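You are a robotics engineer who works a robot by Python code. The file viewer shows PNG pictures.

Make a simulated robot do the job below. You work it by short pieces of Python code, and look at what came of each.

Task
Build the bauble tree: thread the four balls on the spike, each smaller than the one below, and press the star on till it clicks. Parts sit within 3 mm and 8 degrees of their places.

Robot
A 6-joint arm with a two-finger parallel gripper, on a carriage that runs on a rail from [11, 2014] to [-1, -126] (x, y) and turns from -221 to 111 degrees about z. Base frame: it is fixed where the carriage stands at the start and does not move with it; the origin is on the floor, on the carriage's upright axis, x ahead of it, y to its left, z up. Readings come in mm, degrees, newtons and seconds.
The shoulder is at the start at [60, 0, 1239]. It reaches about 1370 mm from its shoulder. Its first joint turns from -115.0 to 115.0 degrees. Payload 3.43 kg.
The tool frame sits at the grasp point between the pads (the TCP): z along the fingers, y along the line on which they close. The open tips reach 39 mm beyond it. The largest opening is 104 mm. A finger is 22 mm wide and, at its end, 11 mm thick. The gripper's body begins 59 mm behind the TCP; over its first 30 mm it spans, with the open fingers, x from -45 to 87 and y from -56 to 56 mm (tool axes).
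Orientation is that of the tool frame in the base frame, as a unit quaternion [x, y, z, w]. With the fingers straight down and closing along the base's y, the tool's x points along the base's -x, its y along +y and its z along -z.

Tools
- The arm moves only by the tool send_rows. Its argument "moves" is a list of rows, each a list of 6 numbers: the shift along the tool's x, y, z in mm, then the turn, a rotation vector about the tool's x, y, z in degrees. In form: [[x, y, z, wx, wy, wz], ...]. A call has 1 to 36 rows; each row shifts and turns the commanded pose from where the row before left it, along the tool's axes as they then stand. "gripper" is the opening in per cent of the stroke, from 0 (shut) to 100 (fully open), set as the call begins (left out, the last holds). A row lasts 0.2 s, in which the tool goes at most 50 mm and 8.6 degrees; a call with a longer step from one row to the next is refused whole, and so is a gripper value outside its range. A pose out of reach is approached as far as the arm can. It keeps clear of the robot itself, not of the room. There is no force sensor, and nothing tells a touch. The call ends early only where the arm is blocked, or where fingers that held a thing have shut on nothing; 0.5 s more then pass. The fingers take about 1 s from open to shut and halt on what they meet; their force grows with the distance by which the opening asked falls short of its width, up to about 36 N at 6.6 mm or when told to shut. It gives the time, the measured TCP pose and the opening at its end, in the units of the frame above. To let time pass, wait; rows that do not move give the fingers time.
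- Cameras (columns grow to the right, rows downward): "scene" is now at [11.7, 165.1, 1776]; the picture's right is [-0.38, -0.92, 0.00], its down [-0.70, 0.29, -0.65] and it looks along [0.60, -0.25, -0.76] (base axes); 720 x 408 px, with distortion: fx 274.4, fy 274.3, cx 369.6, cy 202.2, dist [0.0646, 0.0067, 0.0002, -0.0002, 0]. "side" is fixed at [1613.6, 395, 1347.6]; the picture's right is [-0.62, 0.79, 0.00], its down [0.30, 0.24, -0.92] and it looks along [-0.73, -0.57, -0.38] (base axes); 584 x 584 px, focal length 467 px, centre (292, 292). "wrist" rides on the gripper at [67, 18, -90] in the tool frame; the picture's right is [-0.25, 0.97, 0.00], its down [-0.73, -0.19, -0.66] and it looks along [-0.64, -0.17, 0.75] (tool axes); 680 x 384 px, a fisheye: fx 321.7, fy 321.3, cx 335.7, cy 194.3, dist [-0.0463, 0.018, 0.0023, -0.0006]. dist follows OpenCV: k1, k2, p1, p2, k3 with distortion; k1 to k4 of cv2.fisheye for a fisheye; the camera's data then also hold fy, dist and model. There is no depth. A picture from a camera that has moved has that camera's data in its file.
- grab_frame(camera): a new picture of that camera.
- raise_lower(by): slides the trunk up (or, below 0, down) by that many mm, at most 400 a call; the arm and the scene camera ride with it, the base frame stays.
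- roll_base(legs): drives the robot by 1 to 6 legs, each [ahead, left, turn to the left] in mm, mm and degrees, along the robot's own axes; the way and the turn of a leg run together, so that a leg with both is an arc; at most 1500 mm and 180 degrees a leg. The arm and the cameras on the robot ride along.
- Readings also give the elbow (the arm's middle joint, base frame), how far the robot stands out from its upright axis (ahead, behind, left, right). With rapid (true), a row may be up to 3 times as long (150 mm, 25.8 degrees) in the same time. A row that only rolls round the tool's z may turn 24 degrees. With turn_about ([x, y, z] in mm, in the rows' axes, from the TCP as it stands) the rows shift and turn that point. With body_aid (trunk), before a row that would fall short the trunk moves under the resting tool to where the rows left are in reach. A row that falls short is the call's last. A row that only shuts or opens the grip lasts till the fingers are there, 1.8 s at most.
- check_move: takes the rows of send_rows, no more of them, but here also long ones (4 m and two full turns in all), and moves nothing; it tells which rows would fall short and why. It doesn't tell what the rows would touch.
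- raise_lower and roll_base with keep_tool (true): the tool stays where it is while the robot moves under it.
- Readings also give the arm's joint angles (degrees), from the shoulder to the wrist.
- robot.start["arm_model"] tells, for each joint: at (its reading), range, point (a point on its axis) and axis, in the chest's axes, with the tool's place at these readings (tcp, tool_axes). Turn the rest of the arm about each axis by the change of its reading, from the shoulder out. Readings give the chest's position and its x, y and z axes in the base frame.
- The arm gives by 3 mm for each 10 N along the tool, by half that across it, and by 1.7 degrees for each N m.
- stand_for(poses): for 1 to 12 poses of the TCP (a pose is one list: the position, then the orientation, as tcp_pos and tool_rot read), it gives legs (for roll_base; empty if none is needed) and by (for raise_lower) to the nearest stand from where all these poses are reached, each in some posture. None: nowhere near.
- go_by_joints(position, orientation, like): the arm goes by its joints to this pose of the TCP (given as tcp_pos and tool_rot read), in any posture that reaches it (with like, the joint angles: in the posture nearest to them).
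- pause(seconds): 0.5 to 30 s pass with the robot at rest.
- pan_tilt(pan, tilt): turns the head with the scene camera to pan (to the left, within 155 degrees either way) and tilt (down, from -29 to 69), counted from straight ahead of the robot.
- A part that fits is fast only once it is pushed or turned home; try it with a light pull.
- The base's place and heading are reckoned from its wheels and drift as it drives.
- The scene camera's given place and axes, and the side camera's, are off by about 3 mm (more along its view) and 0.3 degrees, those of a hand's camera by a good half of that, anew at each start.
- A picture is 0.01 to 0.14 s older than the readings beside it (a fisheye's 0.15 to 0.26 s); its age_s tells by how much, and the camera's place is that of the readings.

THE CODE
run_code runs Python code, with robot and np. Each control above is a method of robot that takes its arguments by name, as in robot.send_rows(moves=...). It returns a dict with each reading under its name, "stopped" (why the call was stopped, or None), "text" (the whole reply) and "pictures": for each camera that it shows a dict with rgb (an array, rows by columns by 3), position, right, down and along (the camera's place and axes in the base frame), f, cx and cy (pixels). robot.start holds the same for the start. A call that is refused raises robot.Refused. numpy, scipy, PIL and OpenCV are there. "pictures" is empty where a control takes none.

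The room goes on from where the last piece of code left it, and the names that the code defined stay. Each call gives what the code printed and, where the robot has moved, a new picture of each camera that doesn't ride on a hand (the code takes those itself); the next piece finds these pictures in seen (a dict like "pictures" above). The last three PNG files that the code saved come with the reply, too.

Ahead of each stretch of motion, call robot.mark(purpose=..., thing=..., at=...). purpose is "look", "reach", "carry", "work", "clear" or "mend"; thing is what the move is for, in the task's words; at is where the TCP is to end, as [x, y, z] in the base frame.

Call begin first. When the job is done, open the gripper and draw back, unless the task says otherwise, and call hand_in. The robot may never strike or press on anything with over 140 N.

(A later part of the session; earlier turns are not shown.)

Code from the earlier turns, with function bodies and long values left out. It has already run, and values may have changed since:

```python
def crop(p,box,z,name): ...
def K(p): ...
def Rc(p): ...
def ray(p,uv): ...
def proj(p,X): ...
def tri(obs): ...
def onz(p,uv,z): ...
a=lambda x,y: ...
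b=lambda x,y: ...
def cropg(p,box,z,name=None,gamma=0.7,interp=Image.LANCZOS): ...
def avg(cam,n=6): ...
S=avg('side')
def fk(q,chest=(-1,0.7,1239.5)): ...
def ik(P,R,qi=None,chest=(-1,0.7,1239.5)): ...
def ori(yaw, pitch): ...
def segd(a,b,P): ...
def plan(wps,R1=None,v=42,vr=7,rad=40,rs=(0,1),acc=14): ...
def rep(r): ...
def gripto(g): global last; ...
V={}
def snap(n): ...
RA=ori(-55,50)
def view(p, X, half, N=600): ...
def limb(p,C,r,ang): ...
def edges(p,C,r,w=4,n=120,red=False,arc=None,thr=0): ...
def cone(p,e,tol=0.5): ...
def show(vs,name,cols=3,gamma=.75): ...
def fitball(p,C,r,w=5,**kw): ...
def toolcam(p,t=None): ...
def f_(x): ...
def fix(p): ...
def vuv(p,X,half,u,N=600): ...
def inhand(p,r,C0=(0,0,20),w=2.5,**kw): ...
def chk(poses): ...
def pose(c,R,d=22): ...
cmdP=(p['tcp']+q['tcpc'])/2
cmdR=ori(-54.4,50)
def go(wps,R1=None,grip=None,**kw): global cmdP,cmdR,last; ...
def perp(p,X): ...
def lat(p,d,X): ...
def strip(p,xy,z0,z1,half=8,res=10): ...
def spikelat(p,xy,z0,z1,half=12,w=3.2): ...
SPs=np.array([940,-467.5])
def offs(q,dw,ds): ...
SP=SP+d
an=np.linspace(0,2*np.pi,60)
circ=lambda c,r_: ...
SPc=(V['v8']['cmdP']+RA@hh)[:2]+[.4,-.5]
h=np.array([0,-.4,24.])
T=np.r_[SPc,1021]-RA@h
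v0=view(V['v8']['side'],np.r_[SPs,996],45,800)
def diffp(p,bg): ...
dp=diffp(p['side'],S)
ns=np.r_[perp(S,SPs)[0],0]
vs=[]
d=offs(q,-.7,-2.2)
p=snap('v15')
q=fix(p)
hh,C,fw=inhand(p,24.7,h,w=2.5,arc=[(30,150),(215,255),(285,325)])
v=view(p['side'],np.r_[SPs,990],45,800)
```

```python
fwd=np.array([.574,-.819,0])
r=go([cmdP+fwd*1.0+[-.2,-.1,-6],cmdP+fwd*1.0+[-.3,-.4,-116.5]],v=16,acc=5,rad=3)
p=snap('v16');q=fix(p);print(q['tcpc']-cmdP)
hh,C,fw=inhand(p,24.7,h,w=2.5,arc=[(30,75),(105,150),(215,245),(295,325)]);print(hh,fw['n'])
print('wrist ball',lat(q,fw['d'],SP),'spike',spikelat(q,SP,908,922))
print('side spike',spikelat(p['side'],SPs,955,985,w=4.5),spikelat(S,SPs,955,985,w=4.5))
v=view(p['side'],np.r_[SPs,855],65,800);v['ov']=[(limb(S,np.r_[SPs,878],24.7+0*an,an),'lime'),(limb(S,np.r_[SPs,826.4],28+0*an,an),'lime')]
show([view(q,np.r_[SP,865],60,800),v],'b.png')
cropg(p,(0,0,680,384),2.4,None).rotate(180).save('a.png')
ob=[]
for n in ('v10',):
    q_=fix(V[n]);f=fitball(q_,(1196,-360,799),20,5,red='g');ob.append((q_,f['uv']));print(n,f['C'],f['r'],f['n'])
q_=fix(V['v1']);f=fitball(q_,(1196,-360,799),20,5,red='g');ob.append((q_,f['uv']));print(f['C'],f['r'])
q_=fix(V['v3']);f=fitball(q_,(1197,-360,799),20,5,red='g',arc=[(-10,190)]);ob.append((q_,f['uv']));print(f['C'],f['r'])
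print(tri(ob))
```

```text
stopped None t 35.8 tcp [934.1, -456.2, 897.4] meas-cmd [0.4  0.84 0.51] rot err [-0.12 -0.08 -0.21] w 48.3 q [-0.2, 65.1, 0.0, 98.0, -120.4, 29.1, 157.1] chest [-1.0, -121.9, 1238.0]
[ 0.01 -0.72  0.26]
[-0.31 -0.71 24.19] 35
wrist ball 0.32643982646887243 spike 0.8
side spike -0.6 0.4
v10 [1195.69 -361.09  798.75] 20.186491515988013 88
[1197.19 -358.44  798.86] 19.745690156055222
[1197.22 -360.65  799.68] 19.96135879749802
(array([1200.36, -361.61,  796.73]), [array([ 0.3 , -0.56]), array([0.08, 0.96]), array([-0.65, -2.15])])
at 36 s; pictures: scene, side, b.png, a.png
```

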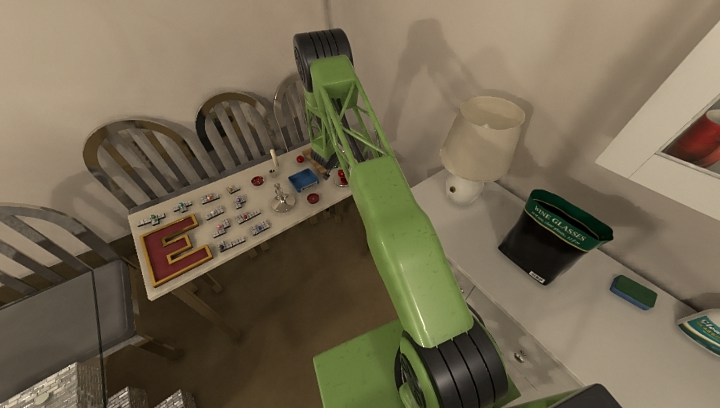

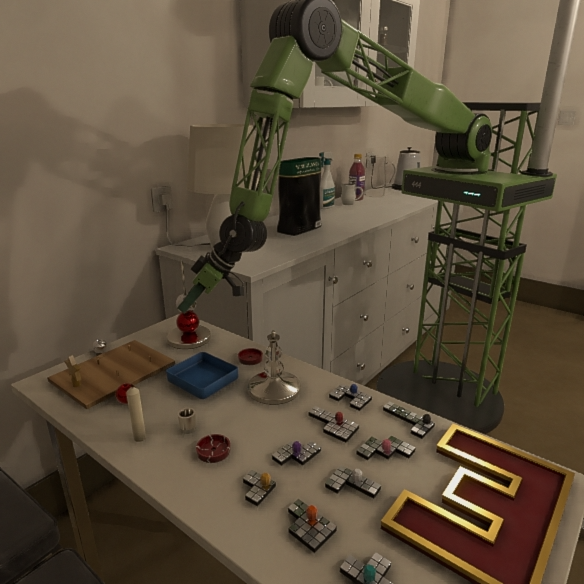

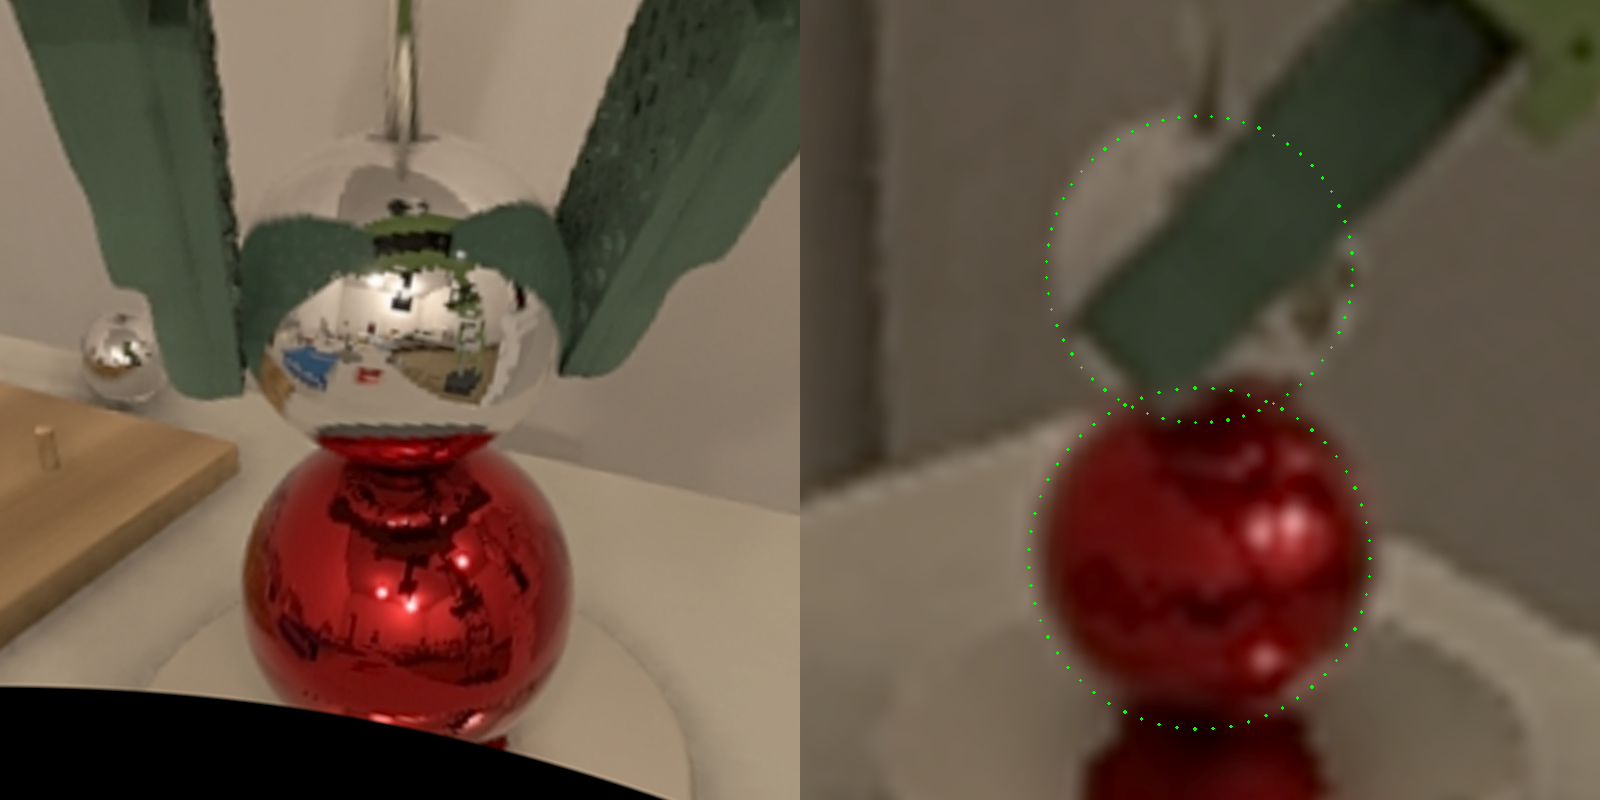

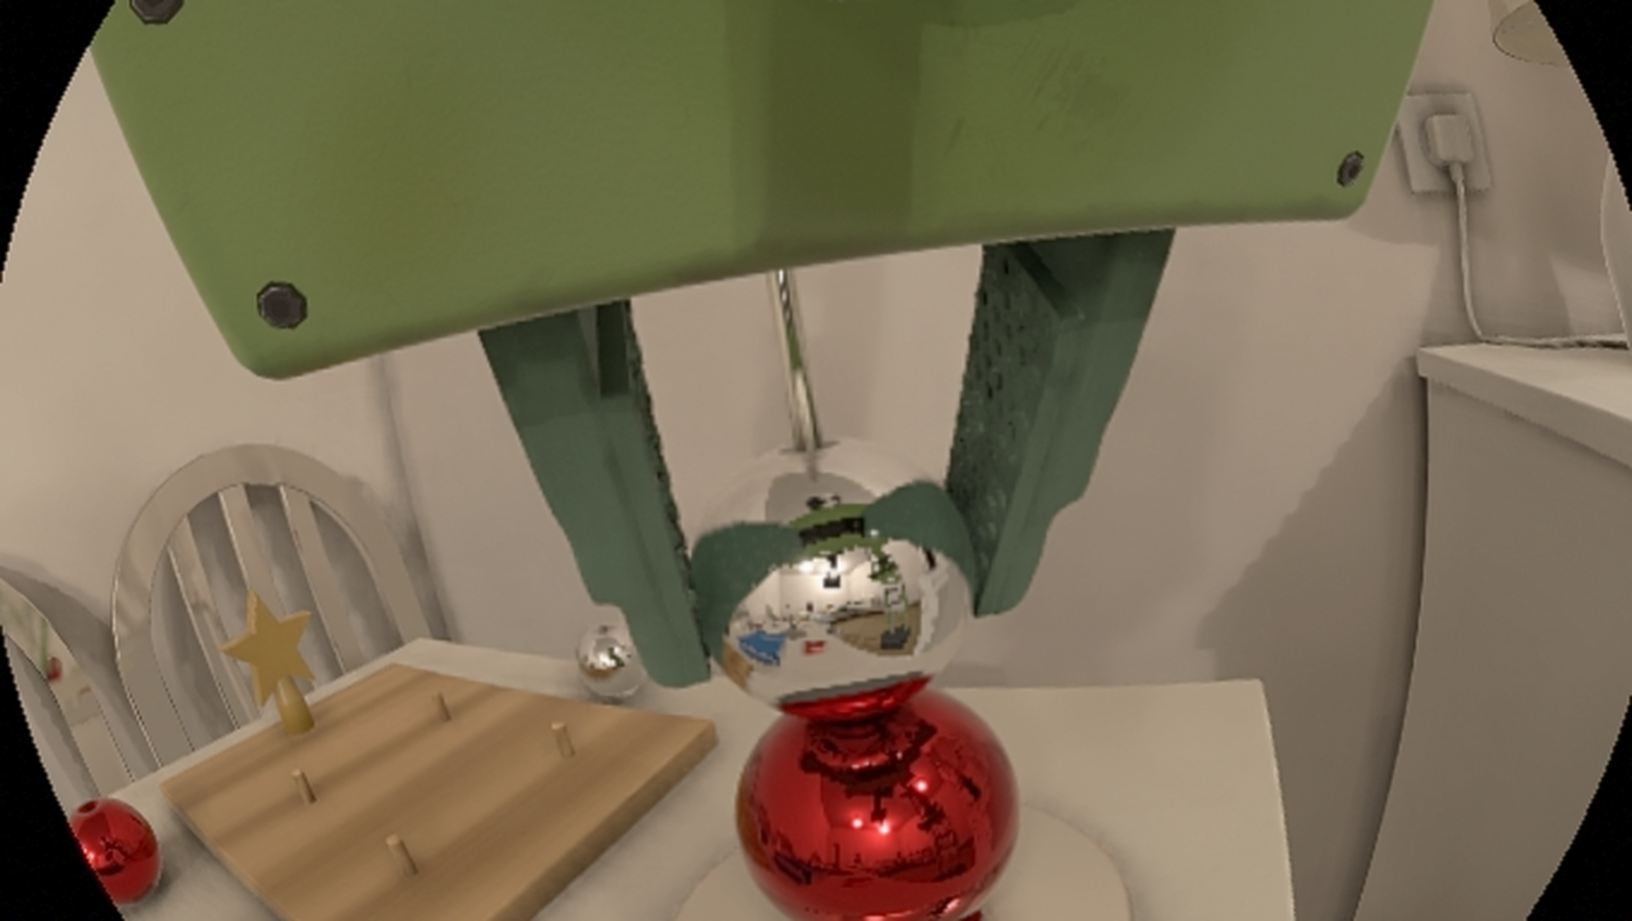

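```python
mid=np.array([1197,-361.5,798.5])
back=cmdP-RA[:,2]*95
robot.mark(purpose='clear',thing='second ball (silver)',at=list(back))
r=gripto(60)
robot.mark(purpose='reach',thing='third ball (red)',at=list(mid-RA[:,2]*27))
r=go([back,mid-RA[:,2]*140,mid-RA[:,2]*50],RA,v=42,acc=12,rad=[35,45])
p=snap('v17');q=fix(p);print(q['tcpc']-cmdP)
hh,C,fw=inhand(p,20,(0,0,50),w=4,red='g');print(hh,C,fw['n'],fw['r'])
X,e=tri([(q,fw['uv']),ob[0]]);print(X,e,q['Rt'].T@(X-q['tcpc']),np.linalg.norm(X-q['position'])*np.sin(fw['al']))
cropg(p,(0,0,680,384),2.4,None).rotate(180).save('a.png')
show([fw['v'],view(p['side'],mid+[-20,0,30],90,450),view(p['side'],np.r_[SPs,880],110,450)],'b.png')
```

```text
stopped None t 36.6 tcp [933.5, -455.6, 895.5] meas-cmd [-0.2   1.44 -1.39] rot err [ 0.28 -0.41 -0.24] w 62.6 q [-0.1, 65.1, 0.0, 98.1, -121.1, 28.8, 158.1] chest [-0.9, -121.7, 1237.9]
stopped None t 39.7 tcp [1181.6, -330.0, 847.2] meas-cmd [ 3.03  5.17 10.4 ] rot err [ 0.95 -1.44  0.59] w 62.6 q [-10.1, 80.7, 0.0, 54.9, -64.4, 32.0, 103.4] chest [-1.7, -121.1, 1238.7]
[ 3.72  4.39 11.61]
[ 65.84   6.45 -53.56] [1138.07 -258.06  847.11] 19 81.67095171180456
[1154.3  -337.73  797.35] [array([ 1.73, 53.54]), array([  8.18, -35.45])] [ 40.53 -28.33  31.5 ] 69.34668260682443
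at 40 s; pictures: scene, side, a.png, b.png
```

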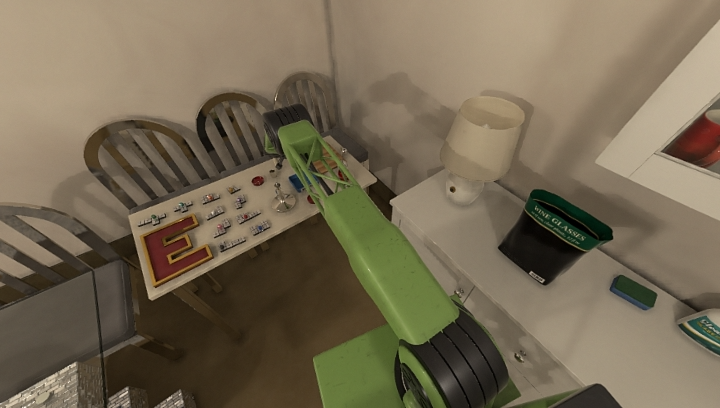

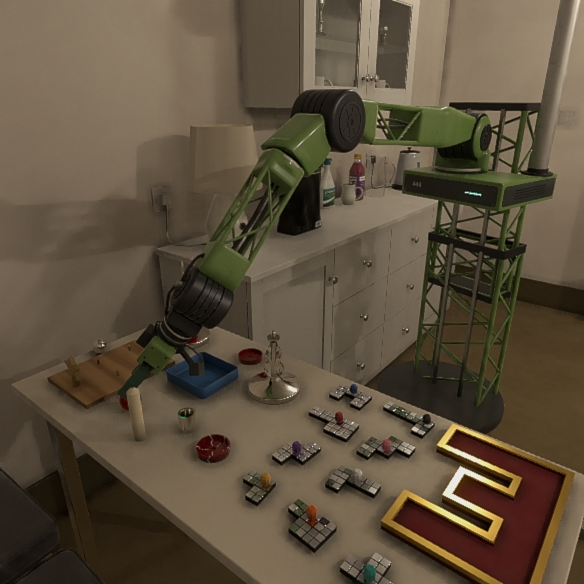

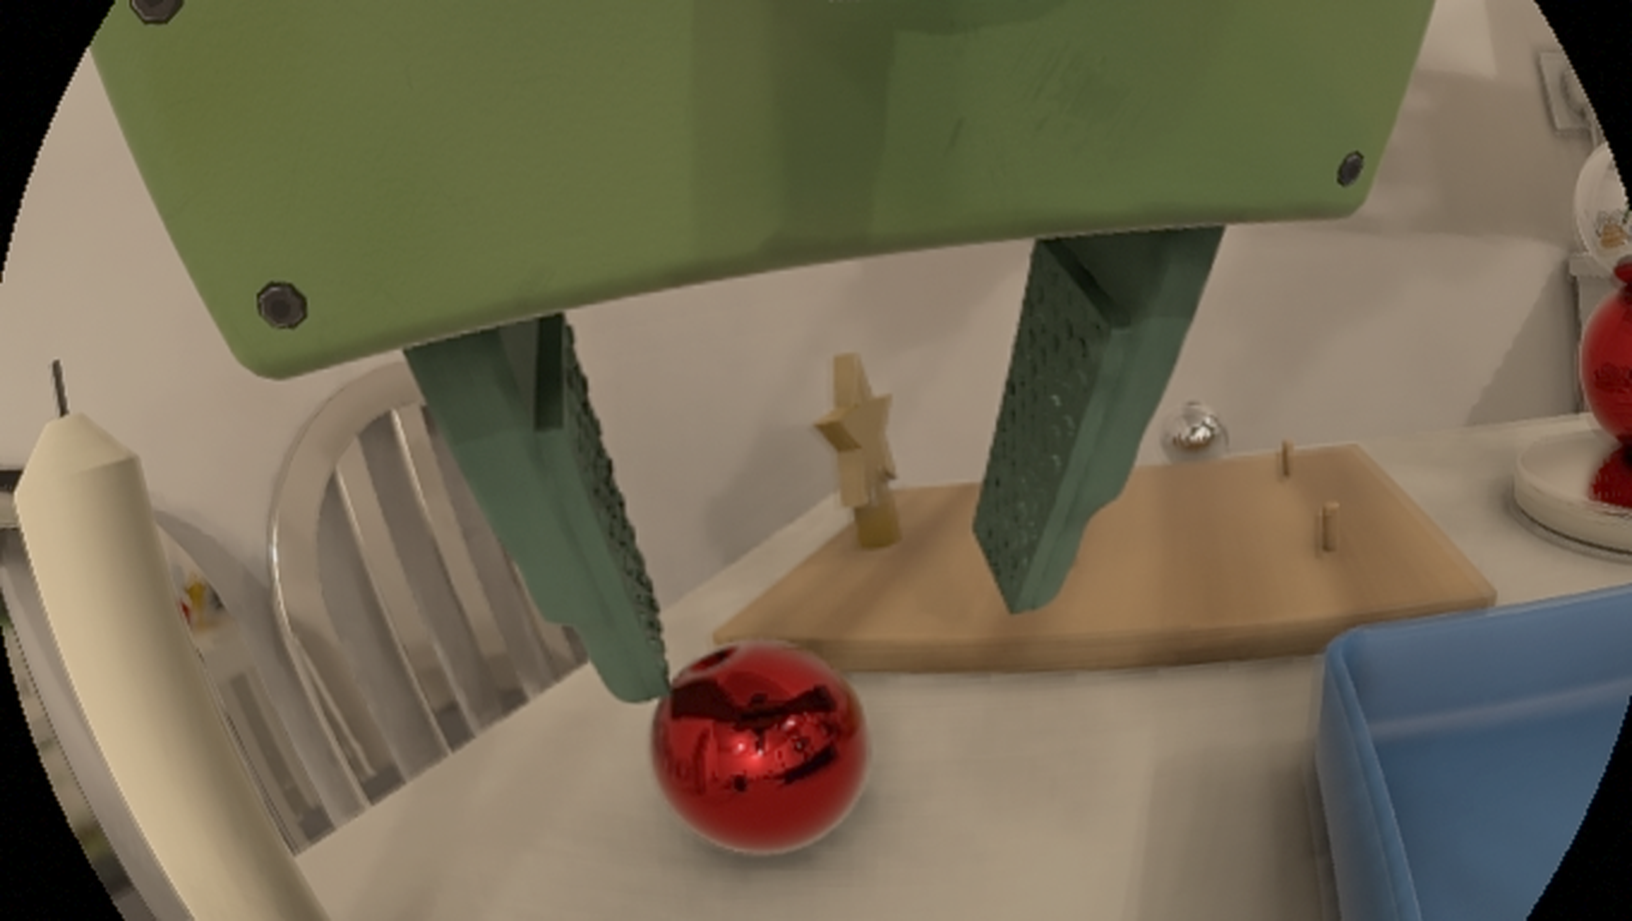

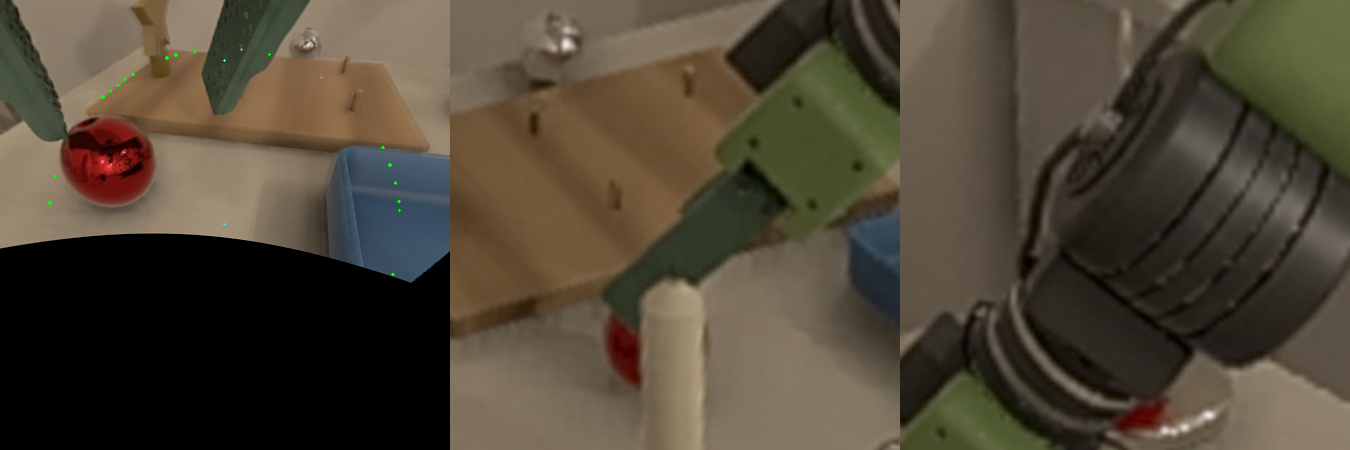

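```python
print(r['text'])
uv=np.array([679.5-760/2.4,383.5-748/2.4]);C0=onz(q,uv,799);print(C0)
f=fitball(q,C0,20,4,red='g');C=q['position']+f['d']*20/np.sin(f['al']);print(f['C'],f['r'],C,q['Rt'].T@(C-q['tcpc']))
p2=snap('v17b');q2=fix(p2);print(q2['tcpc']-cmdP)
show([view(q,C,35),view(p['side'],mid,50),view(S,mid,50),view(q2,C,35),view(p2['side'],mid,50),view(V['v16']['side'],mid,50)],'b.png')
cropg(p2['side'],(90,290,260,450),7,'a.png')
```

```text
clock: 39.7
tcp_pos: [1181.6, -330.0, 847.2]
tool_rot: [0.434, 0.833, -0.144, 0.311]
width: 62.6
joint angles: [-10.1, 80.7, 0.0, 54.9, -64.4, 32.0, 103.4]
elbow: [744.3, -192.6, 1304.5]
joints allow a turn about the tool's z of: [70.0, -270.0]
trunk travel left (down, up): [-854.0, 136.0]
robot x, y, heading: [-2.9, -121.6, -14.7]
stands out: [1245.0, 716.0, 2326.0, 260.0]
chest position: [-1.7, -121.1, 1238.7]
chest axes: [[0.9676, -0.2523, 0.001], [0.2523, 0.9676, -0.0001], [-0.001, 0.0004, 1.0]]
head pan, tilt: [-22.4, 49.5]
[1209.3  -334.98  799.  ]
[1209.41 -335.22  799.44] 20.676036460993846 [1206.9  -331.83  801.88] [18.75 17.95 45.81]
[ 3.72  4.39 11.61]
at 40 s; pictures: b.png, a.png
```

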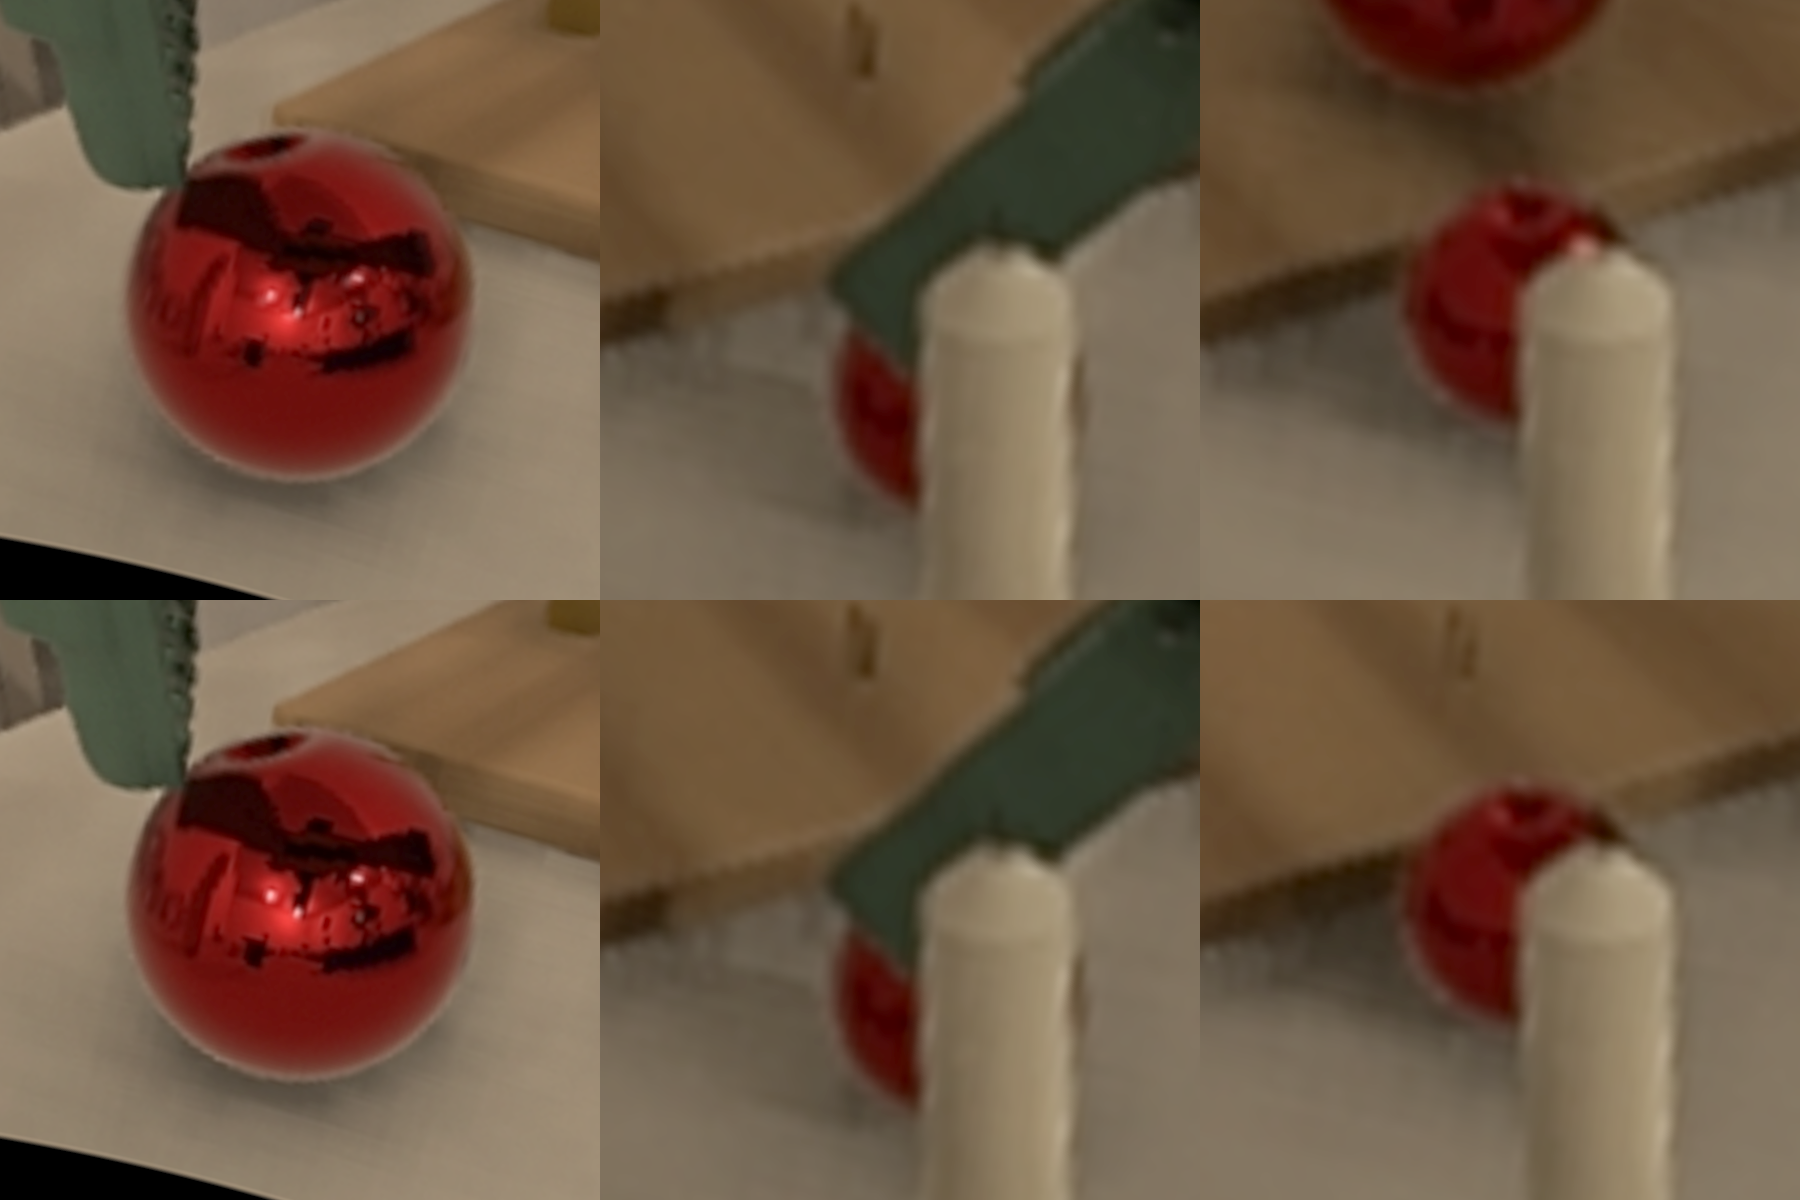

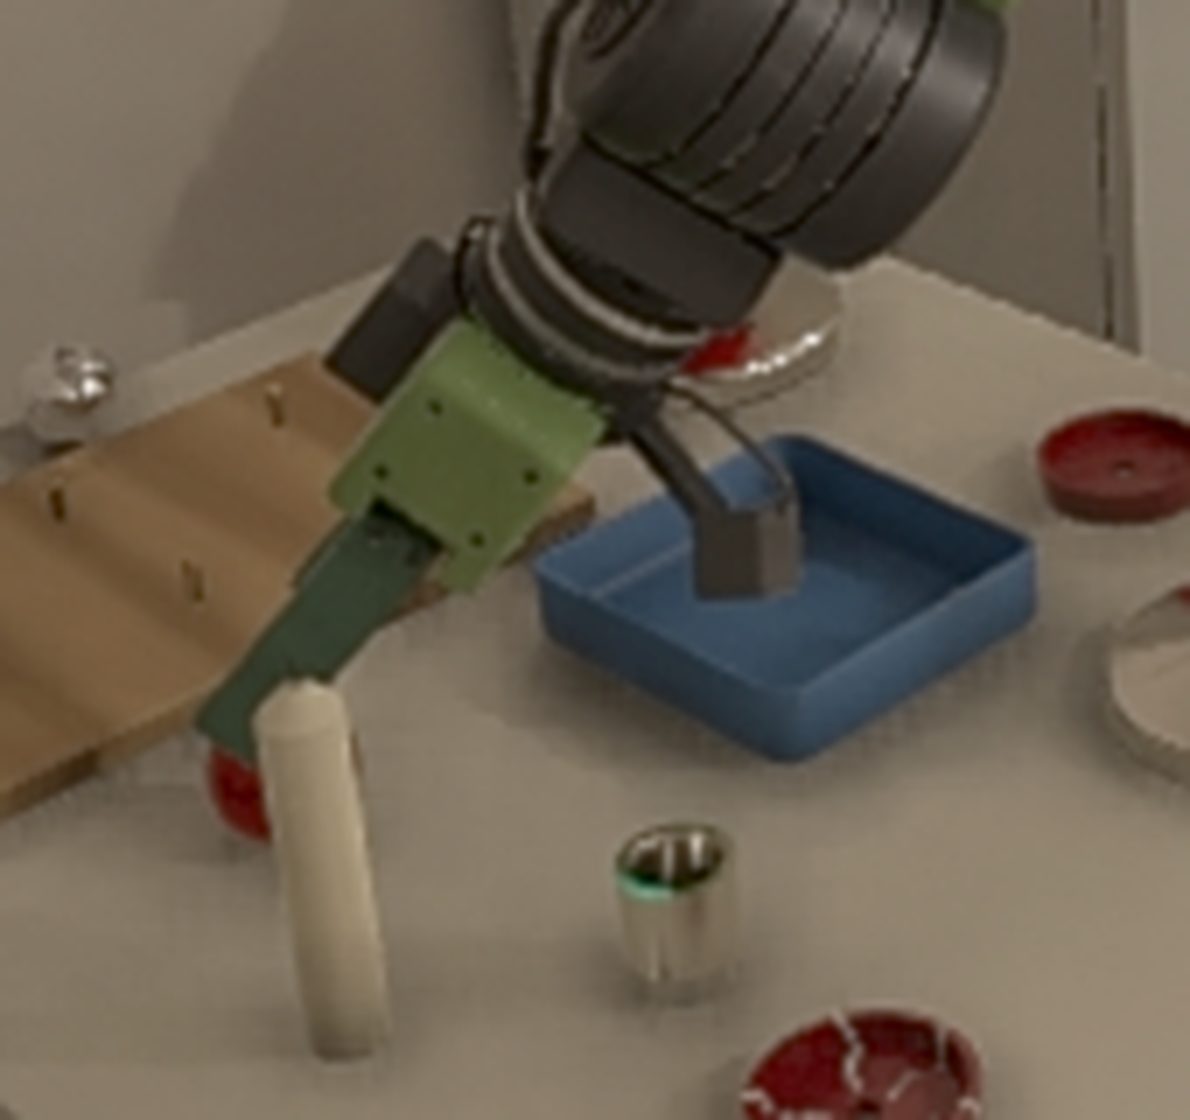

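```python
robot.mark(purpose='mend',thing='third ball (red)',at=list(cmdP+[6,9,28]))
r=go([cmdP+[4.2,5.7,12],cmdP+[4.5,6,18],cmdP+[6,9,28]],v=3.5,acc=2,rad=2)
p=snap('v18');q=fix(p);print(q['tcpc']-cmdP)
cropg(p,(0,0,680,384),2.4,None).rotate(180).save('a.png')
f=fitball(q,(1209,-335,799),20.5,5,red='g');C=q['position']+f['d']*20.5/np.sin(f['al']);print(f['C'],f['r'],f['n'],C,q['Rt'].T@(C-q['tcpc']))
show([f['v'],view(p['side'],mid,50,450)],'b.png')
```

```text
stopped None t 42.3 tcp [1184.4, -325.9, 865.4] meas-cmd [-0.17  0.27  0.6 ] rot err [ 0.34 -0.19  0.31] w 62.6 q [-10.5, 79.7, 0.0, 54.4, -61.4, 34.1, 99.8] chest [-0.0, -123.1, 1238.8]
[0.65 0.74 1.54]
[1203.62 -337.07  797.47] 20.998162045319116 91 [1202.04 -334.43  799.72] [29.45  8.44 62.16]
at 42 s; pictures: scene, side, a.png, b.png
```

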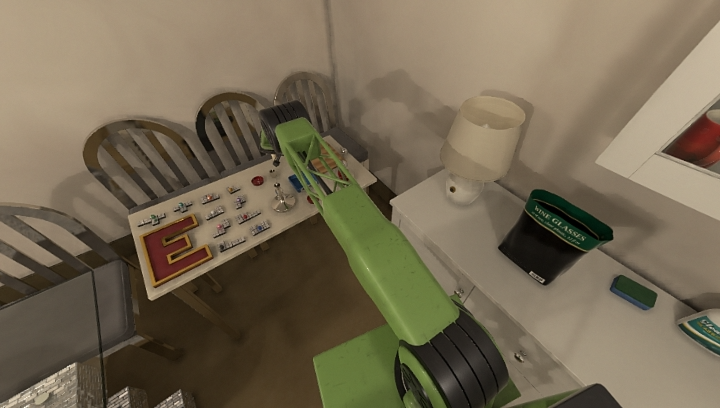

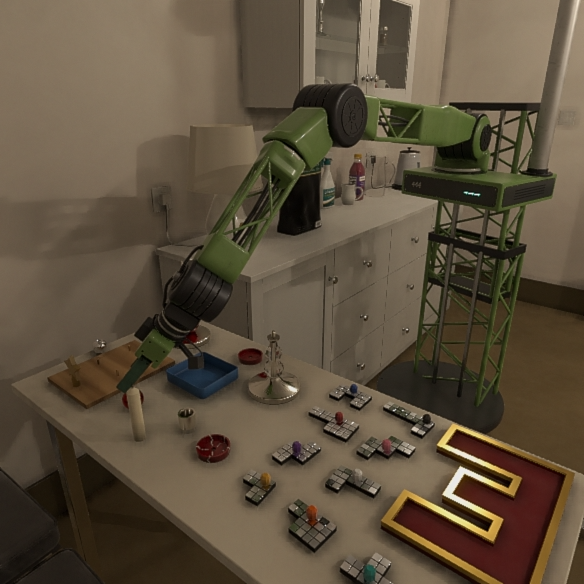

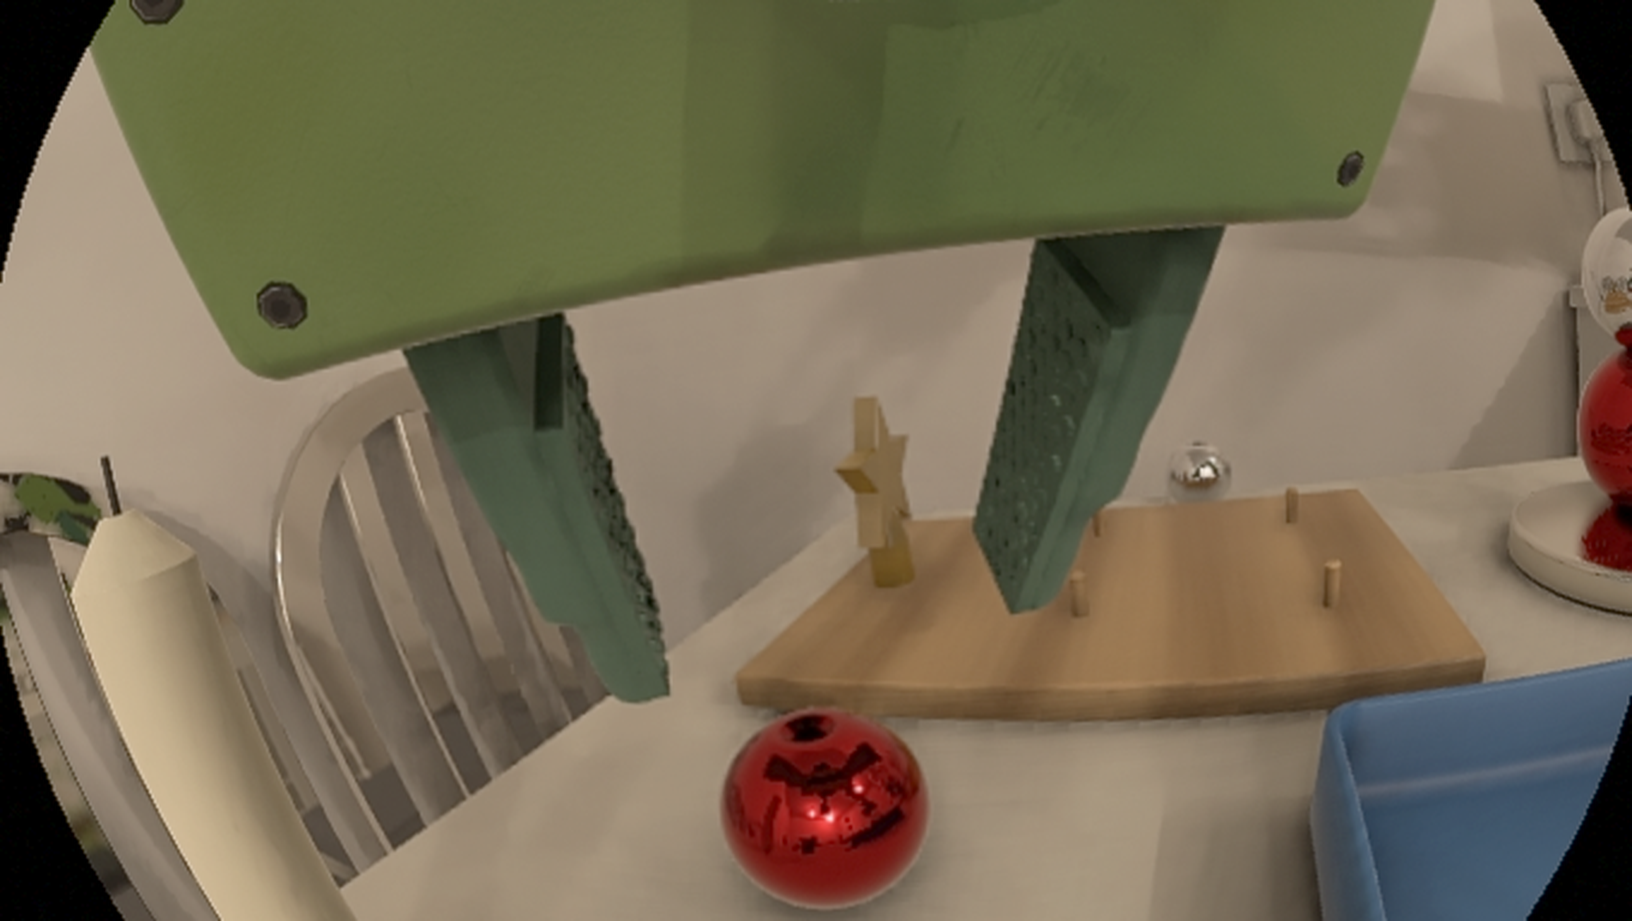

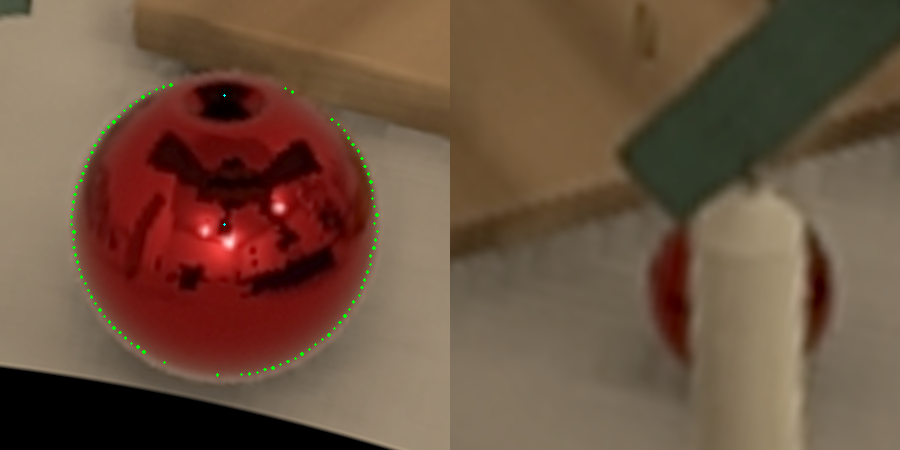

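```python
cu=np.array([679.5-120/2.4,383.5-513/2.4]);print('candle top',tri([(q,cu),(S,vuv(S,mid,50,(400,248)))]))
mid=cmdP+cmdR@np.array([29.4,8.4,62.5]);print(mid)
RM=ori(-48,50)
robot.mark(purpose='reach',thing='third ball (red)',at=list(mid-RM[:,2]*27))
r=go([mid-RM[:,2]*58,mid-RM[:,2]*36],RM,v=16,acc=8,rad=15,rs=(0,.7))
p=snap('v19');q=fix(p);print(q['tcpc']-cmdP)
hh,C,fw=inhand(p,20.5,(0,0,36),w=4,red='g');print(hh,C,fw['n'],fw['r'])
cropg(p,(0,0,680,384),2.4,None).rotate(180).save('a.png')
show([fw['v'],view(p['side'],mid,50,450)],'b.png')
```

```text
candle top (array([1244.83, -245.54,  887.62]), [array([ 0.87, -3.39]), array([-0.22, -0.56])])
[1201.57 -335.82  798.03]
stopped None t 43.8 tcp [1187.5, -315.9, 824.4] meas-cmd [ 1.41  2.72 -1.2 ] rot err [0.27 0.07 0.1 ] w 62.6 q [-10.4, 81.7, 0.0, 54.9, -66.6, 28.7, 100.0] chest [-0.0, -123.1, 1238.8]
[1.09 1.12 0.68]
[ 0.39 -0.23 36.96] [1202.7  -335.    797.67] 80 20.403020006543567
at 44 s; pictures: scene, side, a.png, b.png
```

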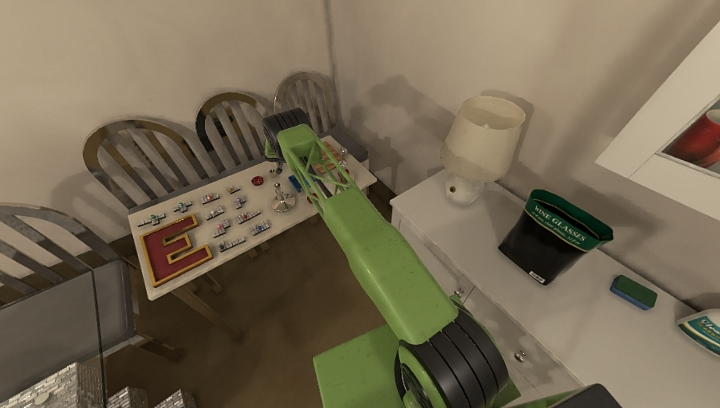

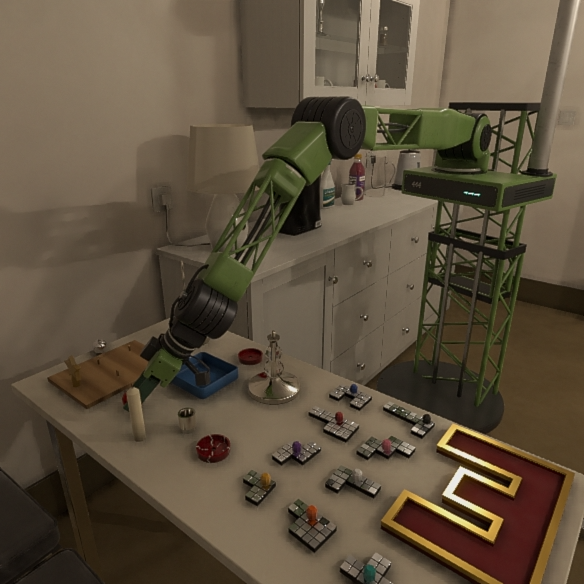

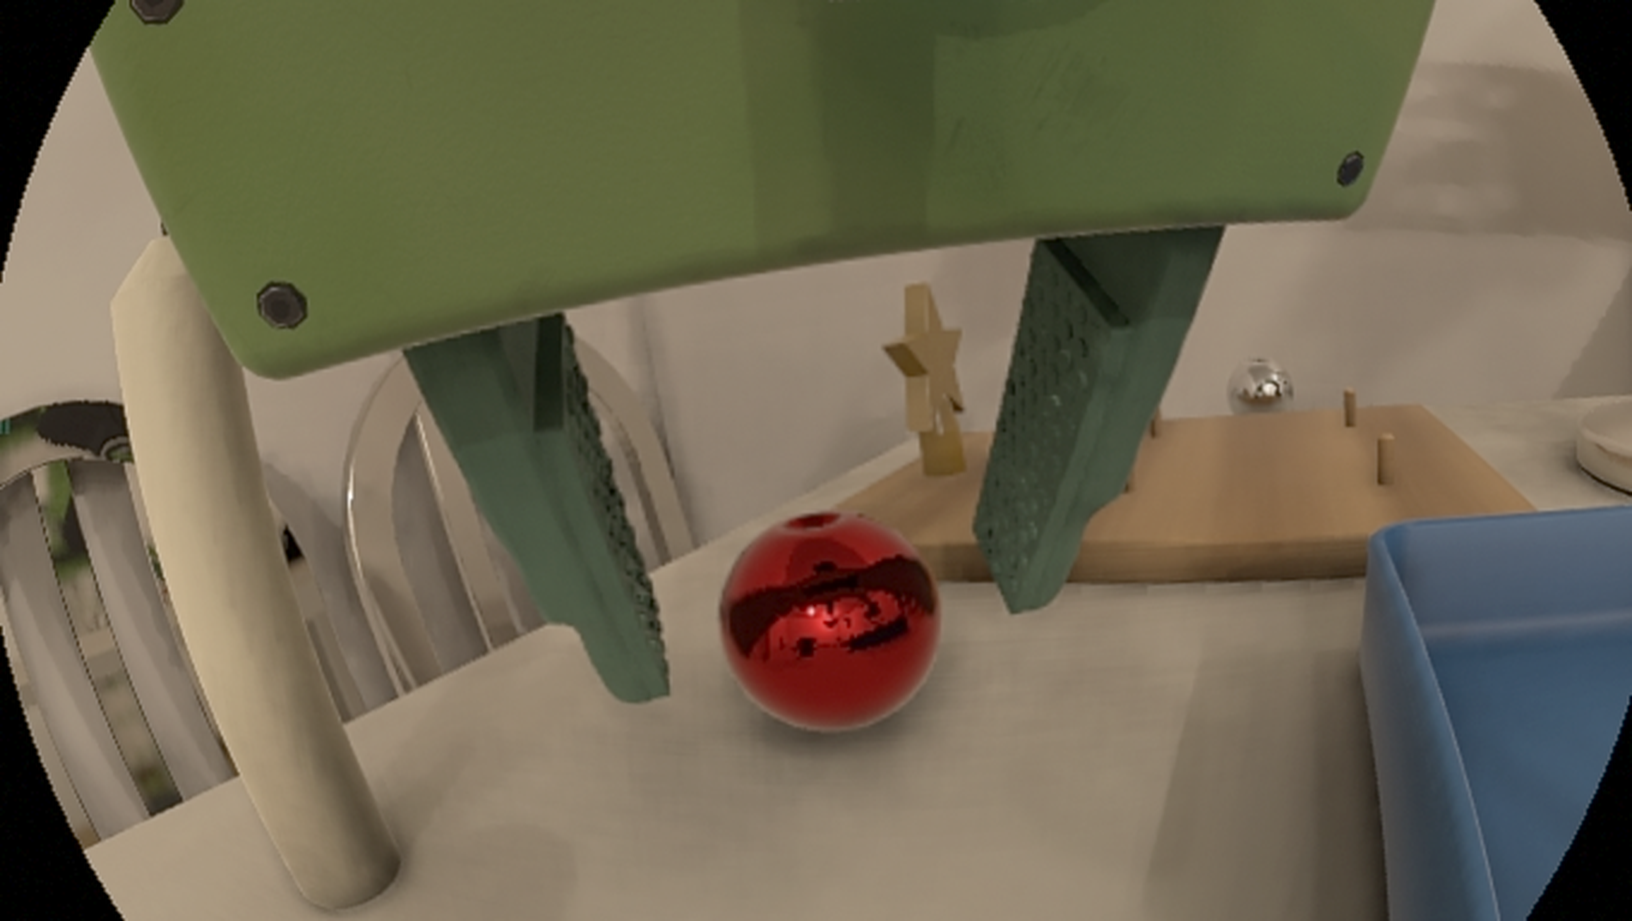

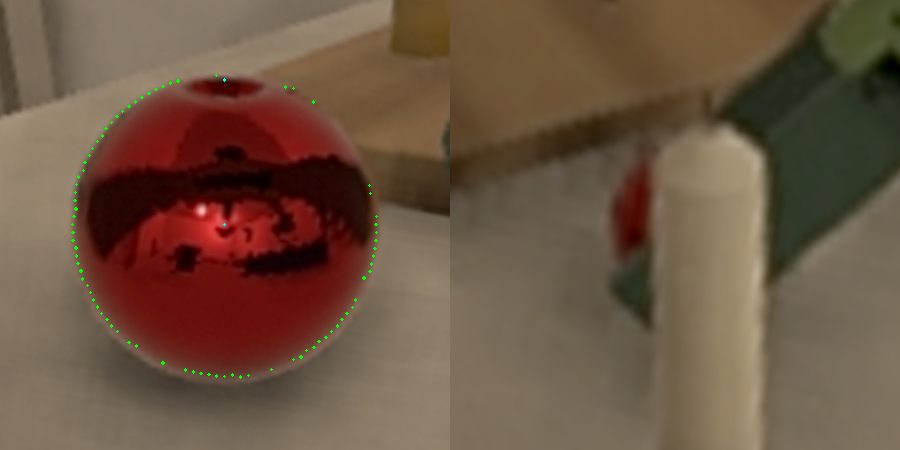

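```python
r=go([cmdP+cmdR@[.4,0,9]],v=10,acc=10,grip=50)
p=snap('v20');hh,C,fw=inhand(p,20.5,(0,0,28),w=3,red='g');print(hh,C,fw['n'],fw['r']);f0=fw
if abs(hh[1]+.2)<1.0:
    r=gripto(35)
    p=snap('v21');hh,C,fw=inhand(p,20.5,(0,0,28),w=3,red='g',arc=[(30,150),(215,325)]);print(hh,C,fw['n'],fw['r'])
show([f0['v'],fw['v'],view(p['side'],mid,50,450)],'b.png')
```

```text
stopped None t 44.6 tcp [1189.8, -320.8, 819.6] meas-cmd [0.05 1.89 1.15] rot err [0.29 0.11 0.14] w 51.4 q [-10.2, 82.5, 0.0, 53.7, -65.8, 28.7, 98.9] chest [0.2, -123.2, 1238.8]
[-0.7   0.21 29.04] [1202.28 -335.67  798.21] 78 20.320918561086277
stopped None t 45.2 tcp [1189.6, -320.8, 819.7] meas-cmd [-0.15  1.89  1.25] rot err [0.03 0.06 0.04] w 40.3 q [-10.2, 82.5, 0.0, 53.7, -65.8, 28.7, 98.9] chest [0.1, -123.2, 1238.8]
[-0.1  -0.23 28.33] [1201.25 -335.28  798.48] 48 20.4460447941478
at 45 s; pictures: scene, side, b.png
```

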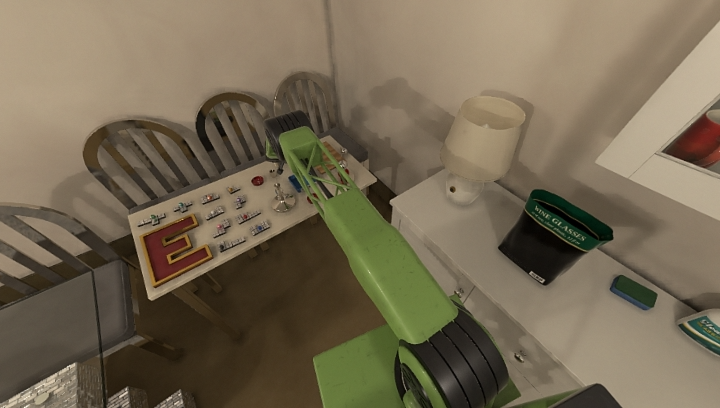

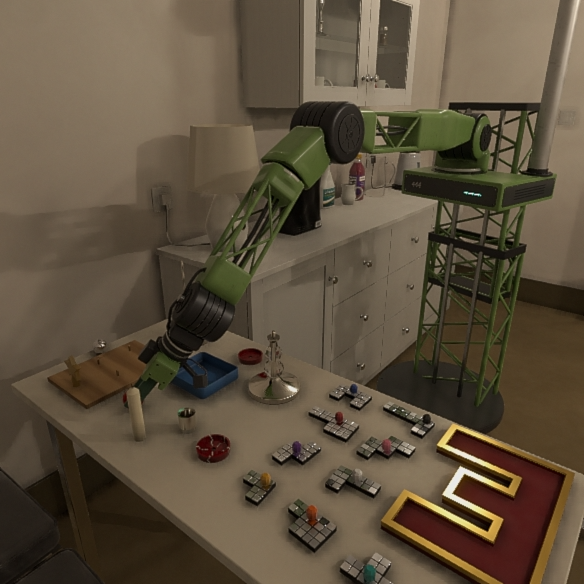

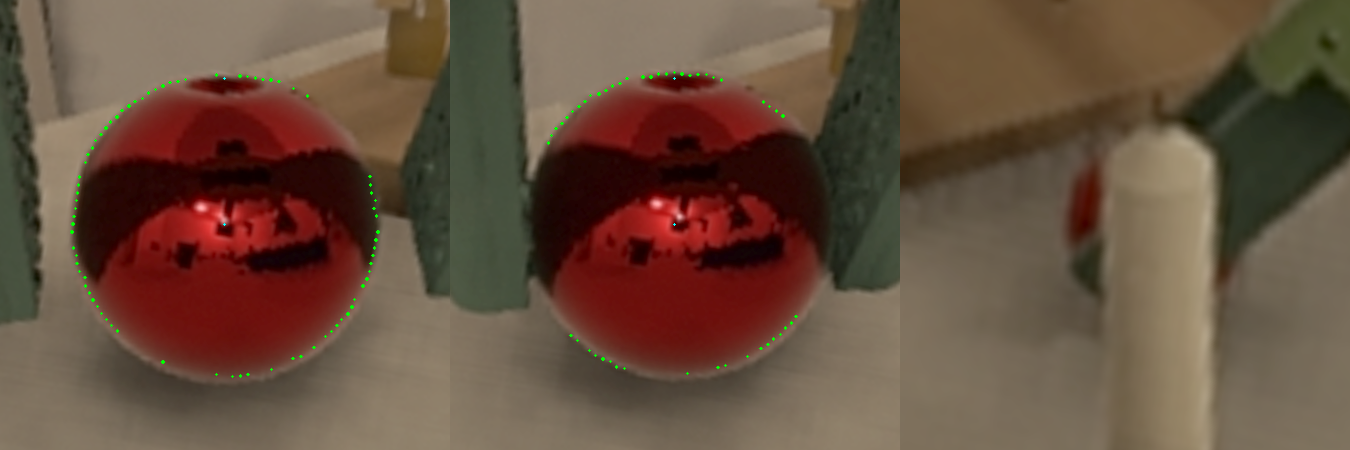

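```python
h=np.array([1.0,-.4,26.3]);SPc=np.array([940.8,-469])
robot.mark(purpose='carry',thing='third ball (red)',at=list(np.r_[SPc,922]-RA@h))
T=np.r_[SPc,1016.5]-RA@h
r=go([cmdP+[-6,-4,75],[1030,T[1]+35,T[2]+26],T+[0,0,20],T],RA,rad=[55,70,30],acc=12,rs=(.25,.85))
p=snap('v22');q=fix(p);print(q['tcpc']-cmdP)
hh,C,fw=inhand(p,20.1,h,w=2.5,red='g',arc=[(30,150),(215,255),(285,325)]);print(hh,fw['n'])
fs=fitball(p['side'],np.r_[SPs,1017],20,4,red='g',arc=[(85,190),(285,360)]);print(fs['r'],fs['n'],fs['C'])
print('wrist ball',lat(q,fw['d'],SP),'spike',spikelat(q,SP,972,985))
print('side ball',lat(S,fs['d'],SPs),'spike',spikelat(p['side'],SPs,950,985,w=4.5))
v=view(p['side'],np.r_[SPs,1008],40,800);v['ov']=[(limb(S,np.r_[SPs,1017],20.5+0*an,an),'yellow')]+fs['v']['ov']
v1=view(q,np.r_[SP,1008],40,800);v1['ov']=fw['v']['ov']+[(np.array([C+[0,0,-k] for k in range(20,60,3)]),'cyan')]
show([v1,v],'b.png')
```

```text
stopped None t 48.5 tcp [931.0, -457.5, 1036.6] meas-cmd [-0.87 -1.95 -0.69] rot err [ 0.57 -0.06  0.21] w 40.3 q [0.0, 54.5, 0.0, 101.0, -107.2, 25.2, 142.0] chest [-0.0, -123.2, 1238.8]
[ 0.37 -1.38 -0.1 ]
[ 1.7  -0.33 24.9 ] 62
19.641209810871608 59 [ 938.88 -466.66 1017.11]
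wrist ball 0.9532408884264183 spike -0.3
side ball 1.4001586410755462 spike 0.7
at 48 s; pictures: scene, side, b.png
```

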